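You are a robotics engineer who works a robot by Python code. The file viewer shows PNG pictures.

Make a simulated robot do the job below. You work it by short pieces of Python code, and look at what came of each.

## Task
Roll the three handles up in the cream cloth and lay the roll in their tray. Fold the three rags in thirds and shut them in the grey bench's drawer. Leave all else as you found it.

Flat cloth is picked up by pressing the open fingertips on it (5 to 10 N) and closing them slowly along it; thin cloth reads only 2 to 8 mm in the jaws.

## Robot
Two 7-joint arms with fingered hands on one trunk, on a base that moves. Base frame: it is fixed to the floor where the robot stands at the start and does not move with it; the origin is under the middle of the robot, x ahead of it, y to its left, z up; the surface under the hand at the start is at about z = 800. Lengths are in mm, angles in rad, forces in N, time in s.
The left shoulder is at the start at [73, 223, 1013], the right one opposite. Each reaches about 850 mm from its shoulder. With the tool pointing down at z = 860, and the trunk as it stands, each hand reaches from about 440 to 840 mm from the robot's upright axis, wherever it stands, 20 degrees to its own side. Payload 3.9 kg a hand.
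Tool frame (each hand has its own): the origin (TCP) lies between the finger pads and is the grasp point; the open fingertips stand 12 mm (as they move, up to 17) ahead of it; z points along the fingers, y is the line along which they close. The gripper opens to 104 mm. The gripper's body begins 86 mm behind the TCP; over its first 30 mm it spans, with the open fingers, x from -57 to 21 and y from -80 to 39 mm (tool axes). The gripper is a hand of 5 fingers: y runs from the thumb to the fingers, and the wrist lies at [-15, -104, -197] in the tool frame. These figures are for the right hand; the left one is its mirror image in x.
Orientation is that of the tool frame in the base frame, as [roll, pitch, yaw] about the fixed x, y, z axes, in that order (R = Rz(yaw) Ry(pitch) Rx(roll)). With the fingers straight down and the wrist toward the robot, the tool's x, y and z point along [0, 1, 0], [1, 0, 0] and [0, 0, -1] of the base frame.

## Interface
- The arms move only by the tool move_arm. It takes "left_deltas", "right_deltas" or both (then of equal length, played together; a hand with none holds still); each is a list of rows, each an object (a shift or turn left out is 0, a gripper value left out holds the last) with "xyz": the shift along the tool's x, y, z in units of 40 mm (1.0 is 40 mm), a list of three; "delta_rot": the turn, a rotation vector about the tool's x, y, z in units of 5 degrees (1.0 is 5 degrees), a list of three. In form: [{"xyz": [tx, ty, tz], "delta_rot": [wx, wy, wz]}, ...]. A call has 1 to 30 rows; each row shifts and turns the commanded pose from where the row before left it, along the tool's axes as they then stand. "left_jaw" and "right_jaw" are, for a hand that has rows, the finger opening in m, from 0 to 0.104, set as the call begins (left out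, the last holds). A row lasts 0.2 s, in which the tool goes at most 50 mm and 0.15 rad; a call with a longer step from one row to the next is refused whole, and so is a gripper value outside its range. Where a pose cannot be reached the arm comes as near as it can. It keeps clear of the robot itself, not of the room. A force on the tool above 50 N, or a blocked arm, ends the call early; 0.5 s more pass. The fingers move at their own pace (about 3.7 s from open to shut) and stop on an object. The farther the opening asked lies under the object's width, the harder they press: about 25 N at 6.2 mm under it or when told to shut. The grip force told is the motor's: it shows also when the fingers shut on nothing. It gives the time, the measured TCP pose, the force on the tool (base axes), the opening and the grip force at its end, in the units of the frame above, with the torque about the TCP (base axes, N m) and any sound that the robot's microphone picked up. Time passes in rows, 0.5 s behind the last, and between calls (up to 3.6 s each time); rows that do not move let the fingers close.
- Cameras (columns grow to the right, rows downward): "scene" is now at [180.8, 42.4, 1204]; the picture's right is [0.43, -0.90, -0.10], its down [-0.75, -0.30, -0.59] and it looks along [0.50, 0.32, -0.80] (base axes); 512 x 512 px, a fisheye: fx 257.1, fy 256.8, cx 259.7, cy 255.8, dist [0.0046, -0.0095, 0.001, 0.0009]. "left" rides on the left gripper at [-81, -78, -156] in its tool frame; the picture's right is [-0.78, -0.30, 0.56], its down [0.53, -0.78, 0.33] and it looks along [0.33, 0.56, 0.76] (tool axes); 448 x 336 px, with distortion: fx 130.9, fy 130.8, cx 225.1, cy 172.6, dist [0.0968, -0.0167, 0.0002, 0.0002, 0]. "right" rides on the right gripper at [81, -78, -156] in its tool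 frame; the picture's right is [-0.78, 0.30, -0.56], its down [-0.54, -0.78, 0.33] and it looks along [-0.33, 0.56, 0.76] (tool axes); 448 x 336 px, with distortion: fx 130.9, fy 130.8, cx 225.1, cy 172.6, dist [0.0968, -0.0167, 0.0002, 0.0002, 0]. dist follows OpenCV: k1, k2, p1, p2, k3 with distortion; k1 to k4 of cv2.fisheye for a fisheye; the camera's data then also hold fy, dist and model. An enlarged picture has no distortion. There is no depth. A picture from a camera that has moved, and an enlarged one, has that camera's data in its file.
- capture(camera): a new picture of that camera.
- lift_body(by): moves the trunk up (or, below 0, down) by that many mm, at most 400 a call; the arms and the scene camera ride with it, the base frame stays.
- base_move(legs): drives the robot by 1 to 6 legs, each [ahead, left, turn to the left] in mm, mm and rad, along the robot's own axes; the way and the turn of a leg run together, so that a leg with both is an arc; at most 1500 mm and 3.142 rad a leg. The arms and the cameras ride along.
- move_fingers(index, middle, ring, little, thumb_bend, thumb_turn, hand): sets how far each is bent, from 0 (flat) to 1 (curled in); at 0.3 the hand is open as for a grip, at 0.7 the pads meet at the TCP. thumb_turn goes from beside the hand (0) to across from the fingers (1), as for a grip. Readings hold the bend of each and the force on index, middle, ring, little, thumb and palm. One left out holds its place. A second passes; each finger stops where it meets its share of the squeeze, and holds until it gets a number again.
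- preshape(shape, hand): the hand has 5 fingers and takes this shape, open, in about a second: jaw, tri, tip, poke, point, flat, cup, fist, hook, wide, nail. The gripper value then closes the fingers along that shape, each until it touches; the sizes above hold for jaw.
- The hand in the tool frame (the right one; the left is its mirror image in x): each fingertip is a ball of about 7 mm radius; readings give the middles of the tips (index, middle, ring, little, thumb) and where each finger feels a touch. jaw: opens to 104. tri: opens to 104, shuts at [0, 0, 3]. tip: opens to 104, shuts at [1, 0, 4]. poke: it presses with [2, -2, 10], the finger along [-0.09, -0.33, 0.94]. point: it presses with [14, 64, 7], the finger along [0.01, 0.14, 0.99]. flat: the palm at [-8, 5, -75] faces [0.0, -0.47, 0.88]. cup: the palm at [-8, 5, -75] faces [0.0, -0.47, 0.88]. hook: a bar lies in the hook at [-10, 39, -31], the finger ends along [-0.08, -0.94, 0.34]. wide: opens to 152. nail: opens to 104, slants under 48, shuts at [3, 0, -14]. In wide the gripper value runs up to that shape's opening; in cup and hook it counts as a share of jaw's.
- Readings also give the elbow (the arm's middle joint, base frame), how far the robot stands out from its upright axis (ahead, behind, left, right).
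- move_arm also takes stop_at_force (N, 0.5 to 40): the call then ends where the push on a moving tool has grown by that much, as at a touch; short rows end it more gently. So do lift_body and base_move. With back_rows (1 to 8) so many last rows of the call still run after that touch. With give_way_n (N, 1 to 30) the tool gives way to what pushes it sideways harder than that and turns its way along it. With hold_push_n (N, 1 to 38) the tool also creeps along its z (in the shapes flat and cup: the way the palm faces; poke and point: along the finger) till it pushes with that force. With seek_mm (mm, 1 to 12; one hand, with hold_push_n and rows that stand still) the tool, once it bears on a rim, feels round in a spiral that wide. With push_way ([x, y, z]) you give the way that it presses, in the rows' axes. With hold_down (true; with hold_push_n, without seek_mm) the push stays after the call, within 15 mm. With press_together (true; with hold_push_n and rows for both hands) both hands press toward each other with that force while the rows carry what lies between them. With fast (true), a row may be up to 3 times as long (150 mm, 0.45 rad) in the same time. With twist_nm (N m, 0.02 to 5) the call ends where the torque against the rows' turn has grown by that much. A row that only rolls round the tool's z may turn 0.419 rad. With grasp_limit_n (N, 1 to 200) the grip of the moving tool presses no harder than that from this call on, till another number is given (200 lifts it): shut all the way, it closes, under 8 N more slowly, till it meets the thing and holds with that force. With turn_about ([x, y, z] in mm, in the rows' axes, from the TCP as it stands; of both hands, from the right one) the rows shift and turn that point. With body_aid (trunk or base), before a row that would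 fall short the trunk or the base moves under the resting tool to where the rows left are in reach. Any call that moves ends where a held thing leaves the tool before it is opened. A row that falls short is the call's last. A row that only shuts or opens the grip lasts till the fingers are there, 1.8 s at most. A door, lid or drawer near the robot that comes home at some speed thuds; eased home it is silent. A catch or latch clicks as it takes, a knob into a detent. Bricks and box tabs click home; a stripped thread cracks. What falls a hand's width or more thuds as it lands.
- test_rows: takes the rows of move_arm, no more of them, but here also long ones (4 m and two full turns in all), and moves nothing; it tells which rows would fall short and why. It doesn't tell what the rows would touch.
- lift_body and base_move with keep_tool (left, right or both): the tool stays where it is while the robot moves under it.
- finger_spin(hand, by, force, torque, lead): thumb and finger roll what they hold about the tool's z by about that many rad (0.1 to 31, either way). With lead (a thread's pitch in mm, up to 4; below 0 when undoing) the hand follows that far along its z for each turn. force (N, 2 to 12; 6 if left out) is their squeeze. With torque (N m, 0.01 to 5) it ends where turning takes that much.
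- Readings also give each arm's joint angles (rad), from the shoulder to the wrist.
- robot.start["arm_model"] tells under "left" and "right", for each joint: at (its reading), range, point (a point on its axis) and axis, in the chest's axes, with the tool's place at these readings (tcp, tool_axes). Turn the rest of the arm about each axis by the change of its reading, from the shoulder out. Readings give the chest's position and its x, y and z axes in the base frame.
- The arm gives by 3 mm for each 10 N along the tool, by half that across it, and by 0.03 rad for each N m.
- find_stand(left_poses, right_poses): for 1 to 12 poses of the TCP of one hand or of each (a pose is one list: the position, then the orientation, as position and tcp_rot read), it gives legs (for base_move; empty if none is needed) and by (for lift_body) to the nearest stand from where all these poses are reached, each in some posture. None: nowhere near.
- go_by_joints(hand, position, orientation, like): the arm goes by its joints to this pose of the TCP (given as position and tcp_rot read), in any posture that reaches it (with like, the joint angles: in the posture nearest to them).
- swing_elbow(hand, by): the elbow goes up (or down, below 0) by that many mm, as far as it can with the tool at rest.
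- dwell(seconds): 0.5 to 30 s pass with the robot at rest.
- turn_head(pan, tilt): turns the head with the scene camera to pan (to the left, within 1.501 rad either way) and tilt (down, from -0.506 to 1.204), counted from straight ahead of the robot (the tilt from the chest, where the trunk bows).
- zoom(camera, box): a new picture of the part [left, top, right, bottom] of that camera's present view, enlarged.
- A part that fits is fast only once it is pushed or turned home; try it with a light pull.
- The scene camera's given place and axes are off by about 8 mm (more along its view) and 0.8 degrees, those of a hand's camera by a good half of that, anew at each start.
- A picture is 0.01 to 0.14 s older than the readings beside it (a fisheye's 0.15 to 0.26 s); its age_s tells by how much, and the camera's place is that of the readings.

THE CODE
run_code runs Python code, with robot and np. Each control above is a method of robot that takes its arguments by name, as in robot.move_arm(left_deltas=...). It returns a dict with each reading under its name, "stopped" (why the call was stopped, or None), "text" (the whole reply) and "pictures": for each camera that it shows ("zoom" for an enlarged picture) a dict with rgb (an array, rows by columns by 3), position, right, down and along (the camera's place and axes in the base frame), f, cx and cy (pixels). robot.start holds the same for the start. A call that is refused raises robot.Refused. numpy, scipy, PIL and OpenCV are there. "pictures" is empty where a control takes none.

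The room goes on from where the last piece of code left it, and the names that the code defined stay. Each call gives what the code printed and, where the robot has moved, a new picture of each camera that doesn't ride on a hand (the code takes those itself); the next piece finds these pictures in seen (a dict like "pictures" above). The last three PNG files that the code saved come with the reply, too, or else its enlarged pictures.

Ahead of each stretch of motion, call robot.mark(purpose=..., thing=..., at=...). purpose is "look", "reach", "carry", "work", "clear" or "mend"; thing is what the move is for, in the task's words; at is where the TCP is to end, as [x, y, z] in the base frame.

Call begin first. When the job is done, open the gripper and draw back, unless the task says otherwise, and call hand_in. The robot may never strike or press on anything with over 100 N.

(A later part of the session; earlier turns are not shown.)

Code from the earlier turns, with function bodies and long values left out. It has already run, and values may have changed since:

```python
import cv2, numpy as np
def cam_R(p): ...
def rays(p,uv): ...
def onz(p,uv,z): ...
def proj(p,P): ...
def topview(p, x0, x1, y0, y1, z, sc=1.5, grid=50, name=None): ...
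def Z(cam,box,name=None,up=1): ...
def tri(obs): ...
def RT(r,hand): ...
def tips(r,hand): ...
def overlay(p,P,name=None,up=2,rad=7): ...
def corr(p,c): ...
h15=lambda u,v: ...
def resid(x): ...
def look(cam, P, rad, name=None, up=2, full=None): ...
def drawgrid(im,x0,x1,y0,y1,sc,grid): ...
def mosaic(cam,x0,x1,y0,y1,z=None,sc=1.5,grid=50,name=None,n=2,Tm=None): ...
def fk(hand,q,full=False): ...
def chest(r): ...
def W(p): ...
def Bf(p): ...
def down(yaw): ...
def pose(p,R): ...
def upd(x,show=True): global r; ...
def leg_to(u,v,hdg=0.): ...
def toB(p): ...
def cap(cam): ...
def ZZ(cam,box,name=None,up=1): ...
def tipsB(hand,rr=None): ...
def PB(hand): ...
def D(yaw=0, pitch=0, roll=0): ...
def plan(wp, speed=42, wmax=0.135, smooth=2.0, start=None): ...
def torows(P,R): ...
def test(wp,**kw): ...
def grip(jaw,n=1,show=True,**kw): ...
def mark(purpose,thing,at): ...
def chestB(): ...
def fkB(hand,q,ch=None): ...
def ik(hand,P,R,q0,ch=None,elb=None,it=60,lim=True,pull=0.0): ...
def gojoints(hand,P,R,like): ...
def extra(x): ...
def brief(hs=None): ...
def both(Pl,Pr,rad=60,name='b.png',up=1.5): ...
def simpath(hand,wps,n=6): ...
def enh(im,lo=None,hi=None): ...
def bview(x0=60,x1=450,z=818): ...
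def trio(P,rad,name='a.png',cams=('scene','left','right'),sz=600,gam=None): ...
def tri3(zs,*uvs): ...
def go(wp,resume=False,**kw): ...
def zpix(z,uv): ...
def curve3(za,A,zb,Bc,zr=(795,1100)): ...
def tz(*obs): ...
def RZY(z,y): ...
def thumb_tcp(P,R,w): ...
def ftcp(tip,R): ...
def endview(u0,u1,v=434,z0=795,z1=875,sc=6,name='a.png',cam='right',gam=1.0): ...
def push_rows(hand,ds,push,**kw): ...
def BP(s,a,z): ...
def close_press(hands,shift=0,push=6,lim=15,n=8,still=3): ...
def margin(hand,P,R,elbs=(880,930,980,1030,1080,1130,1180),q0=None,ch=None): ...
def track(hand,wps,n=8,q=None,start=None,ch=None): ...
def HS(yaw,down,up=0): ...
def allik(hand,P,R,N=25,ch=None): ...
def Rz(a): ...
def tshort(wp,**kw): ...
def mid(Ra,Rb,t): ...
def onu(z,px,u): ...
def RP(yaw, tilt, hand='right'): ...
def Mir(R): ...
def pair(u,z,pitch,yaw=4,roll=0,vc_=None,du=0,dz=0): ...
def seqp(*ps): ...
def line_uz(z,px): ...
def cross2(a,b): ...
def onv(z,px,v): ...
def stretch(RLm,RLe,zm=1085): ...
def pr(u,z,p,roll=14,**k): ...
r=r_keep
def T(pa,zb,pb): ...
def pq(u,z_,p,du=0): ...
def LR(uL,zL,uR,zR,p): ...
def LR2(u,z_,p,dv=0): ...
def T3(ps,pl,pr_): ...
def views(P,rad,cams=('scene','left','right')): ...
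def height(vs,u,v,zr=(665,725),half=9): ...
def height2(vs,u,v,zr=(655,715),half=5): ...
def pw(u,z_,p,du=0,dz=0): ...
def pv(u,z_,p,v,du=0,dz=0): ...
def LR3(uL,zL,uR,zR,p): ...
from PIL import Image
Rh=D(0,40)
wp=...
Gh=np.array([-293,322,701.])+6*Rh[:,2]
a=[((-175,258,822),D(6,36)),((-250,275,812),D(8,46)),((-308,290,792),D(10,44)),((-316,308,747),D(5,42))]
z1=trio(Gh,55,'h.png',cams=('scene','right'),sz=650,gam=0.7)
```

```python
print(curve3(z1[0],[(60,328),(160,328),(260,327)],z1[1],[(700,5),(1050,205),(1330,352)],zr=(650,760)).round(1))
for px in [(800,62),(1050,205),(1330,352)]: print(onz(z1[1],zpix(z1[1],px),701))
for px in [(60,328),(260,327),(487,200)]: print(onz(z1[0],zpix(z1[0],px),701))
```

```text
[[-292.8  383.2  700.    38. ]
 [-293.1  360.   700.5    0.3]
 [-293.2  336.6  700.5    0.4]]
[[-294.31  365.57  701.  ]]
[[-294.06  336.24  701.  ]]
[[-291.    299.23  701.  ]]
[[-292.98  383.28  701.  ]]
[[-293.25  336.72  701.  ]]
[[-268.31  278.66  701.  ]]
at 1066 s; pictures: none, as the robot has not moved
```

```python
x=go({'right':[(Gh,Rh)]},speed=10,stop_at_force=8,show=False); print(x['stopped'])
x=grip({'right':0},3,grasp_limit_n=22)
P_=PB('right')[0]
mark('work','drawer',P_+[266,0,0])
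x=go({'right':[((P_[0]+243,P_[1],P_[2]+1),Rh)]},speed=15,smooth=3,give_way_n=4)
_=mosaic('scene',-330,260,30,700,z=760,sc=1.4,name='b.png')
```

```text
None
t 1069.0 stopped None base [-487.12  456.42] 0.001
  left [-135.98  601.08  860.9 ] y [0.97, -0.1, 0.21] z [0.21, -0.02, -0.98] F [0.53 0.23 0.5 ] w 27.8 g 0.1 ff [0.0, 0.1, 0.1, 0.0, 0.0, 0.0] elb [-298.  933. 1050.] q [0.96, 0.93, -1.57, 2.48, 0.08, -1.46, 1.5]
  right [-287.7   320.85  693.5 ] y [0.77, 0.0, 0.64] z [0.64, -0.01, -0.77] F [ 1.12  0.06 -3.5 ] w 0.0 g 22.1 ff [11.4, 0.0, 0.0, 0.0, 21.1, 0.0] elb [-436.   42.  913.] q [0.17, 0.69, -1.83, 1.87, -1.31, -1.68, 2.0]
   + left_mean force [0.38, 0.29, 0.45]
   + right_mean force [0.58, 0.31, -0.73]
   + right_touch [[4.2, 4.5, -4.5], None, None, None, [-0.1, -2.9, -5.0]]
t 1073.4 stopped None base [-487.22  456.43] 0.001
  left [-135.58  601.12  860.6 ] y [0.97, -0.1, 0.2] z [0.2, -0.02, -0.98] F [0.53 0.23 0.5 ] w 27.8 g 0.1 ff [0.1, 0.0, 0.1, 0.0, 0.0, 0.1] elb [-298.  933. 1050.] q [0.96, 0.93, -1.57, 2.48, 0.08, -1.46, 1.5]
  right [-47.06 322.14 692.2 ] y [0.77, -0.0, 0.64] z [0.64, -0.0, -0.77] F [-4.05  0.62 -1.2 ] w 0.0 g 22.0 ff [2.0, 0.1, 0.0, 0.1, 21.6, 0.1] elb [-343.   59.  928.] q [0.49, 0.62, -1.52, 1.65, -0.94, -1.19, 1.98]
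   + right_touch [[6.5, 6.0, -11.6], None, None, None, [1.9, -4.1, -4.1]]
at 1073 s; pictures: scene, b.png
```

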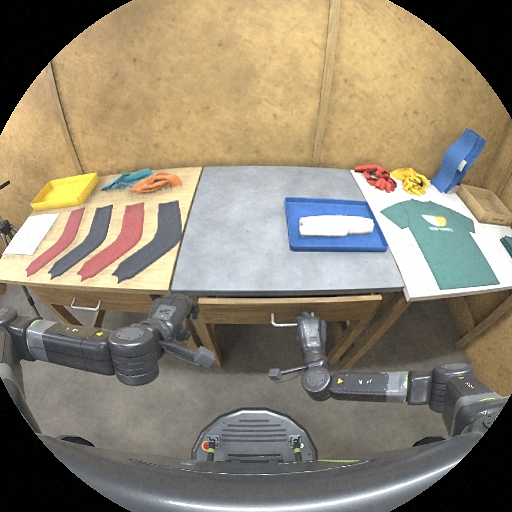

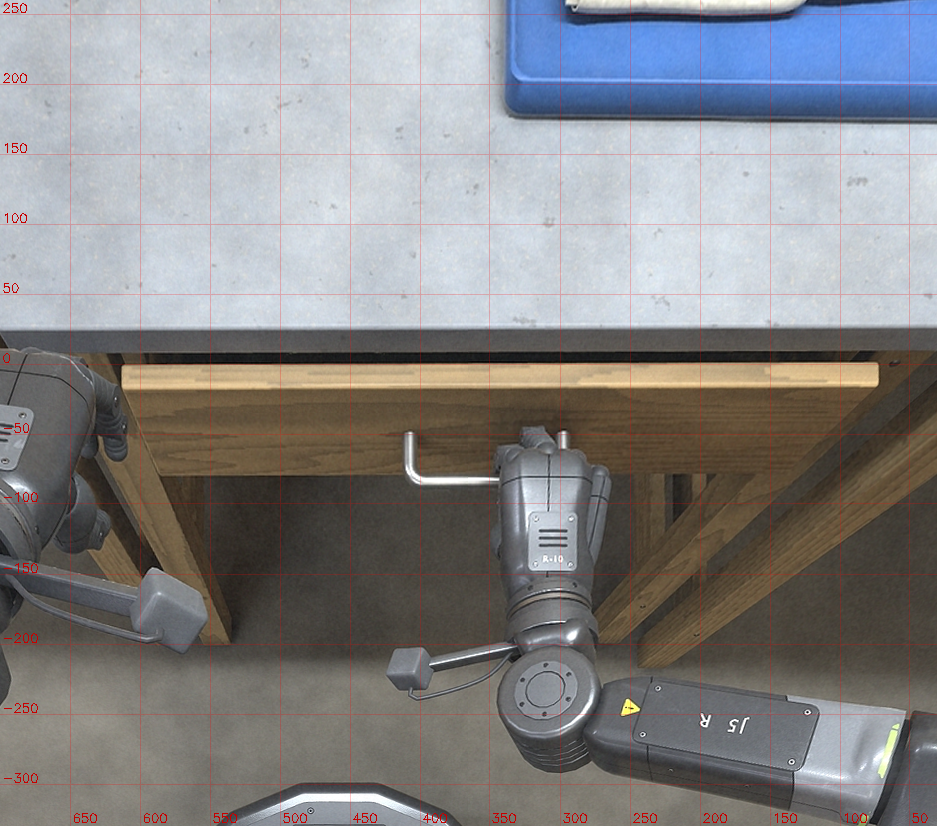

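```python
P_,R_=PB('right')
x=go({'right':[((P_[0]+38,P_[1],P_[2]),R_)]},speed=3.5,smooth=1,stop_at_force=9)
print([l for l in x['text'].split('\n') if 'sound' in l.lower() or 'heard' in l.lower()])
_=mosaic('scene',-200,200,30,700,z=760,sc=1.4,name='b.png')
z1=trio((10,450,745),140,'h.png',cams=('left','right'),sz=600,gam=0.7)
```

```text
t 1076.5 stopped stopped in row 12 (right hand): the force on the tool changed by as much as was asked; the commanded pose now lies on the row's line, as far along as the tool got base [-487.12  456.42] 0.001
  left [-135.38  601.1   860.6 ] y [0.97, -0.1, 0.2] z [0.2, -0.02, -0.98] F [0.44 0.25 0.5 ] w 27.8 g 0.0 ff [0.0, 0.0, 0.1, 0.0, 0.0, 0.0] elb [-298.  933. 1050.] q [0.96, 0.93, -1.57, 2.48, 0.08, -1.46, 1.5]
  right [-16.98 322.41 688.5 ] y [0.77, 0.0, 0.63] z [0.63, 0.01, -0.77] F [-3.24 -0.09 -0.7 ] w 0.0 g 21.9 ff [1.2, 0.0, 0.0, 0.0, 1.8, 0.0] elb [-333.   69.  928.] q [0.52, 0.59, -1.48, 1.57, -0.92, -1.12, 1.99]
   + right_touch [[8.0, 4.9, -15.0], None, None, None, [0.9, -6.1, -17.6]]
   + heard thud
   + stopped in row 12 (right hand) the force on the tool changed by as much as was asked; the commanded pose now lies on the row's line, as far along as the tool got
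['heard: thud']
offsets [   0  807 1614]
at 1076 s; pictures: scene, b.png, h.png
```

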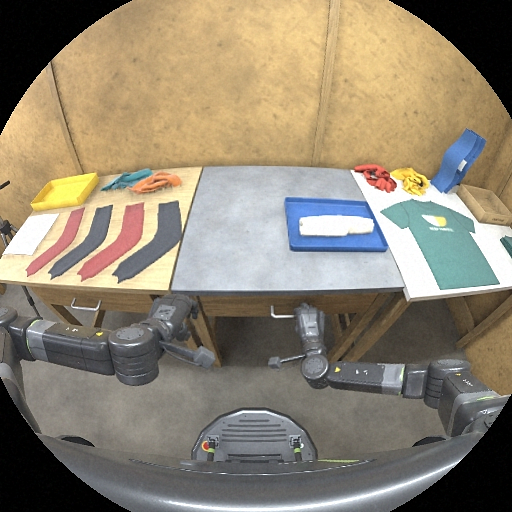

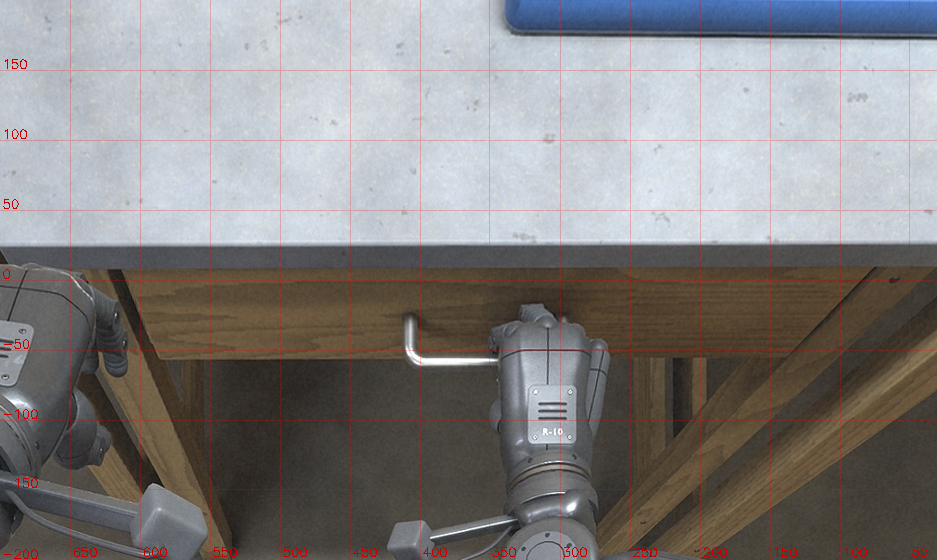

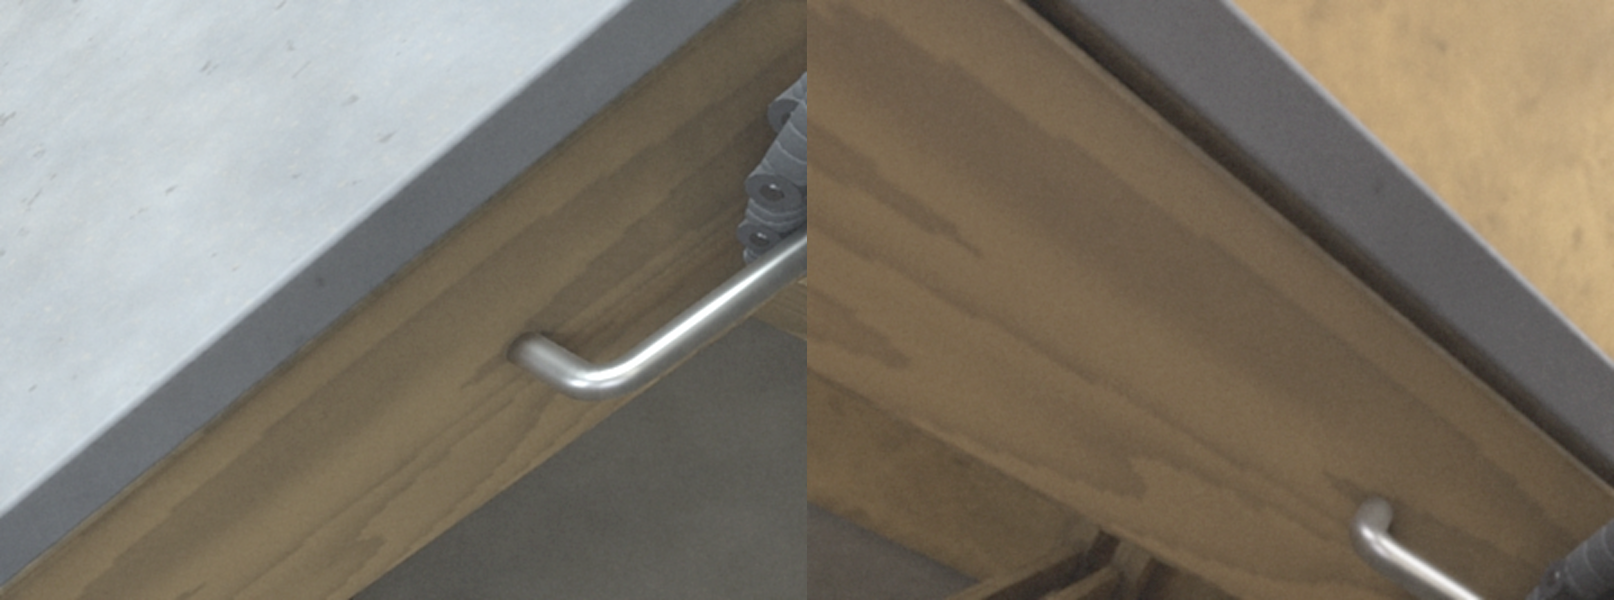

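```python
P_,R_=PB('right')
out=P_+R_@np.array([0,0,-60.])+[-45,-15,25]
mark('clear','drawer',out)
x=go({'right':[(P_+R_@np.array([0,-1,-6.]),R_)]},jaw=22,speed=2,smooth=1,still=1,grasp_limit_n=200,show=False); print(x['stopped'],r['right_gripper_width'],r['right_contact_force'])
x=go({'right':[(P_+R_@np.array([0,-1,-42.]),R_)]},speed=11,smooth=1,resume=True,show=False); print(x['stopped'],r['right_gripper_width'],r['right_contact_force'])
x=go({'right':[(out,D(3,38))]},jaw=60,speed=20,smooth=2,still=1)
z1=trio((-20,343,700),85,'h.png',cams=('scene','right'),sz=560,gam=0.8)
```

```text
None 21.4 [-5.7, -0.5, -3.0]
None 21.4 [0.1, -0.1, -0.1]
t 1082.6 stopped None base [-487.22  456.43] 0.001
  left [-135.79  601.05  860.7 ] y [0.97, -0.1, 0.21] z [0.21, -0.02, -0.98] F [0.55 0.33 0.5 ] w 27.8 g 0.1 ff [0.0, 0.0, 0.0, 0.1, 0.0, 0.1] elb [-299.  933. 1050.] q [0.96, 0.93, -1.57, 2.48, 0.08, -1.46, 1.5]
  right [-100.28  306.61  760.2 ] y [0.79, 0.04, 0.62] z [0.62, 0.04, -0.79] F [ 0.57 -0.27 -0.7 ] w 58.9 g 0.0 ff [0.1, 0.0, 0.0, 0.0, 0.1, 0.1] elb [-371.    5.  962.] q [0.45, 0.83, -1.5, 2.03, -0.91, -1.24, 1.83]
offsets [   0  560 1313]
at 1083 s; pictures: scene, h.png
```

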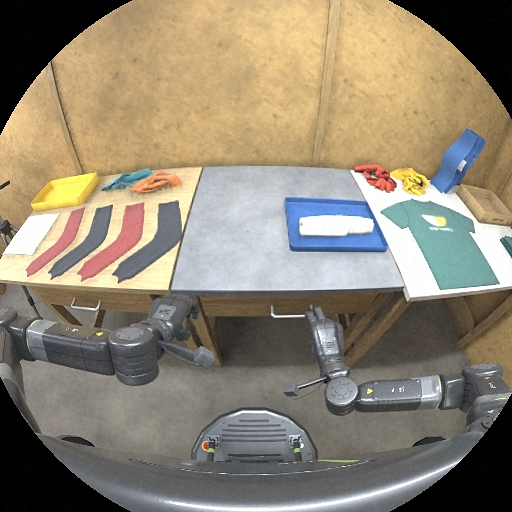

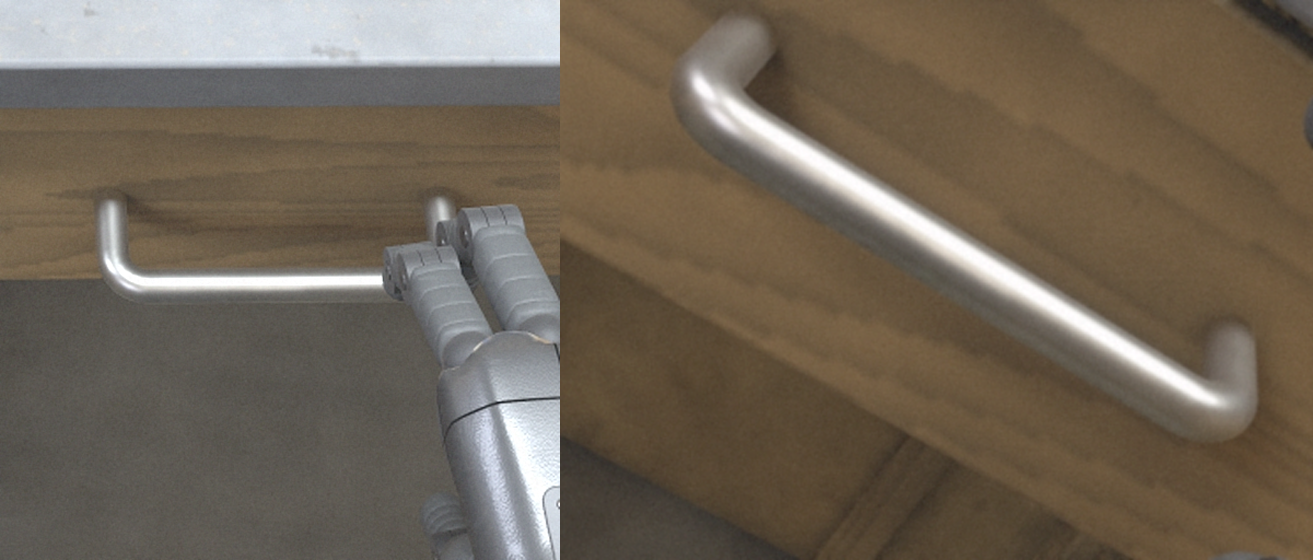

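```python
print(curve3(z1[0],[(170,287),(260,287),(360,286)],z1[1],[(740,130),(950,262),(1180,400)],zr=(650,760)).round(1))
for px in [(170,287),(360,286)]: print(onz(z1[0],zpix(z1[0],px),700.5))
z2=trio((260,190,820),230,'a.png',cams=('scene',),sz=900)
s0=robot.start['pictures']['scene']['rgb']; s1=robot.capture(camera='scene')['pictures']['scene']['rgb']
Image.fromarray(np.hstack([cv2.resize(s0,(900,900),interpolation=cv2.INTER_CUBIC),cv2.resize(s1,(900,900),interpolation=cv2.INTER_CUBIC)])).save('b.png')
```

```text
[[-29.9 383.3 703.5   0.3]
 [-29.8 351.5 703.    0.5]
 [-29.3 316.  702.5   0.4]]
[[-28.31 382.94 700.5 ]]
[[-28.25 315.57 700.5 ]]
offsets [  0 900]
at 1083 s; pictures: a.png, b.png
```

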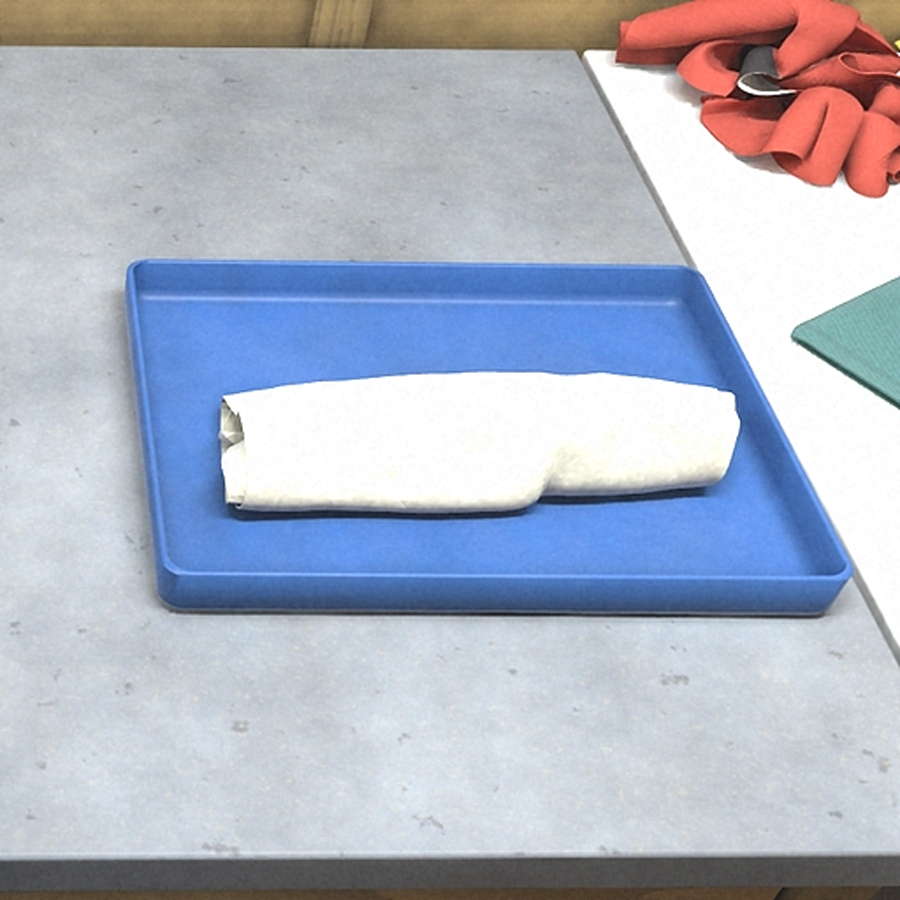

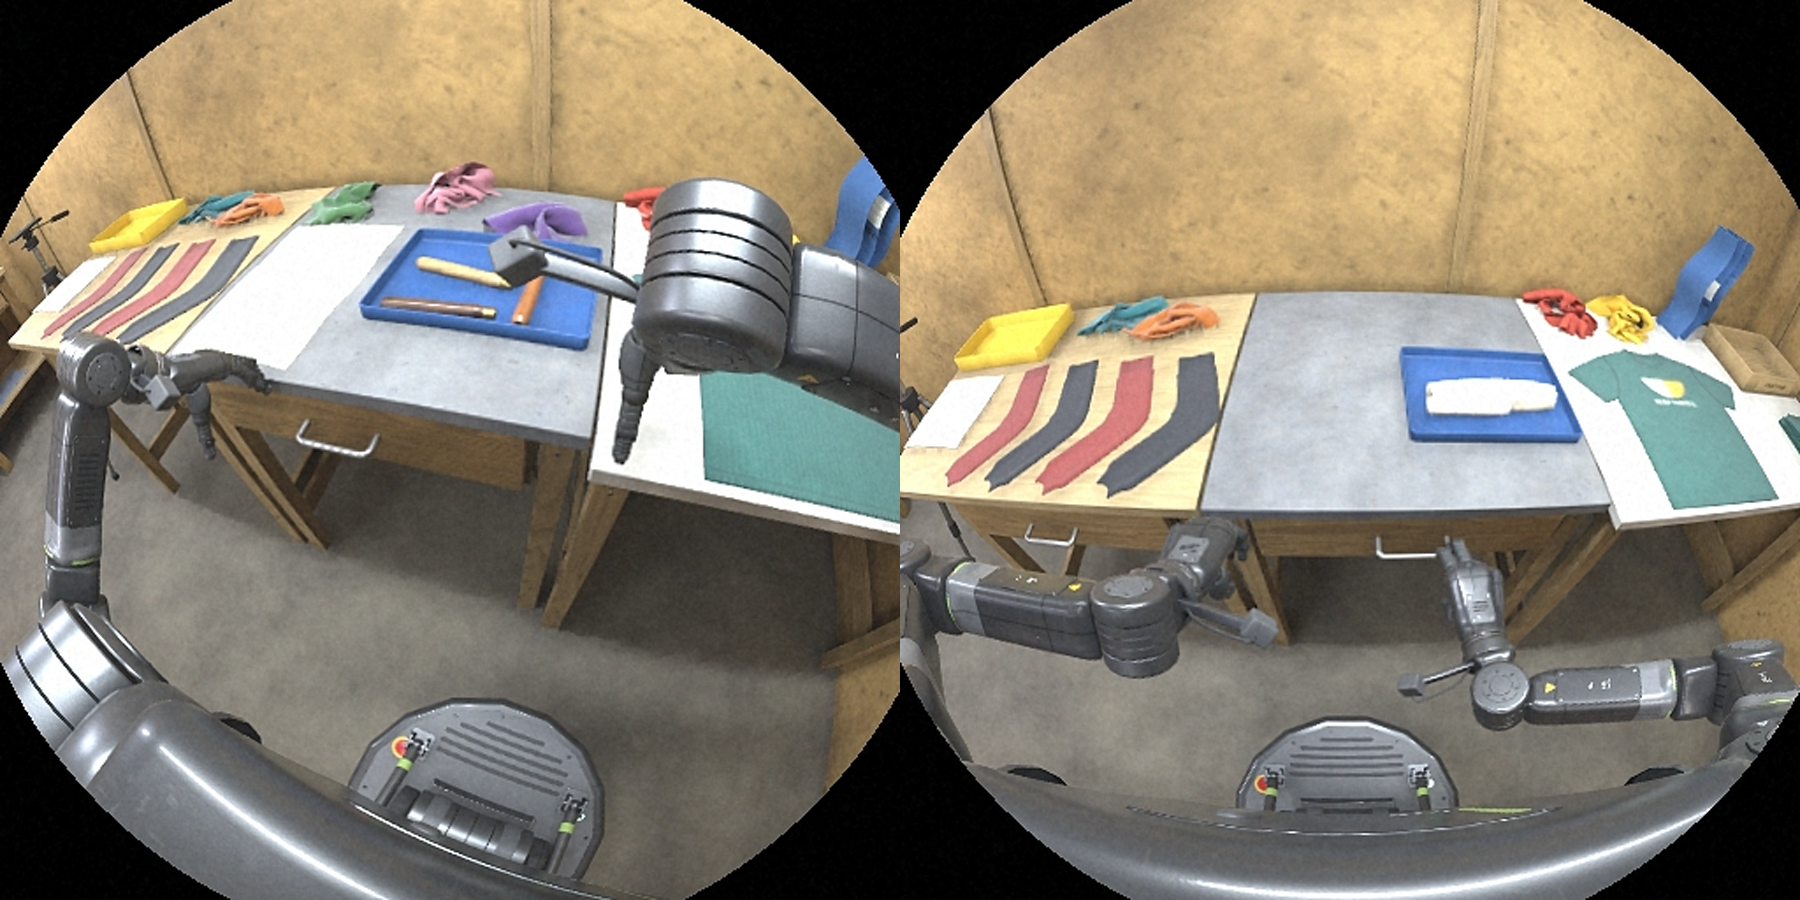

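Request:
hand_in()

```text
Handed in.
```

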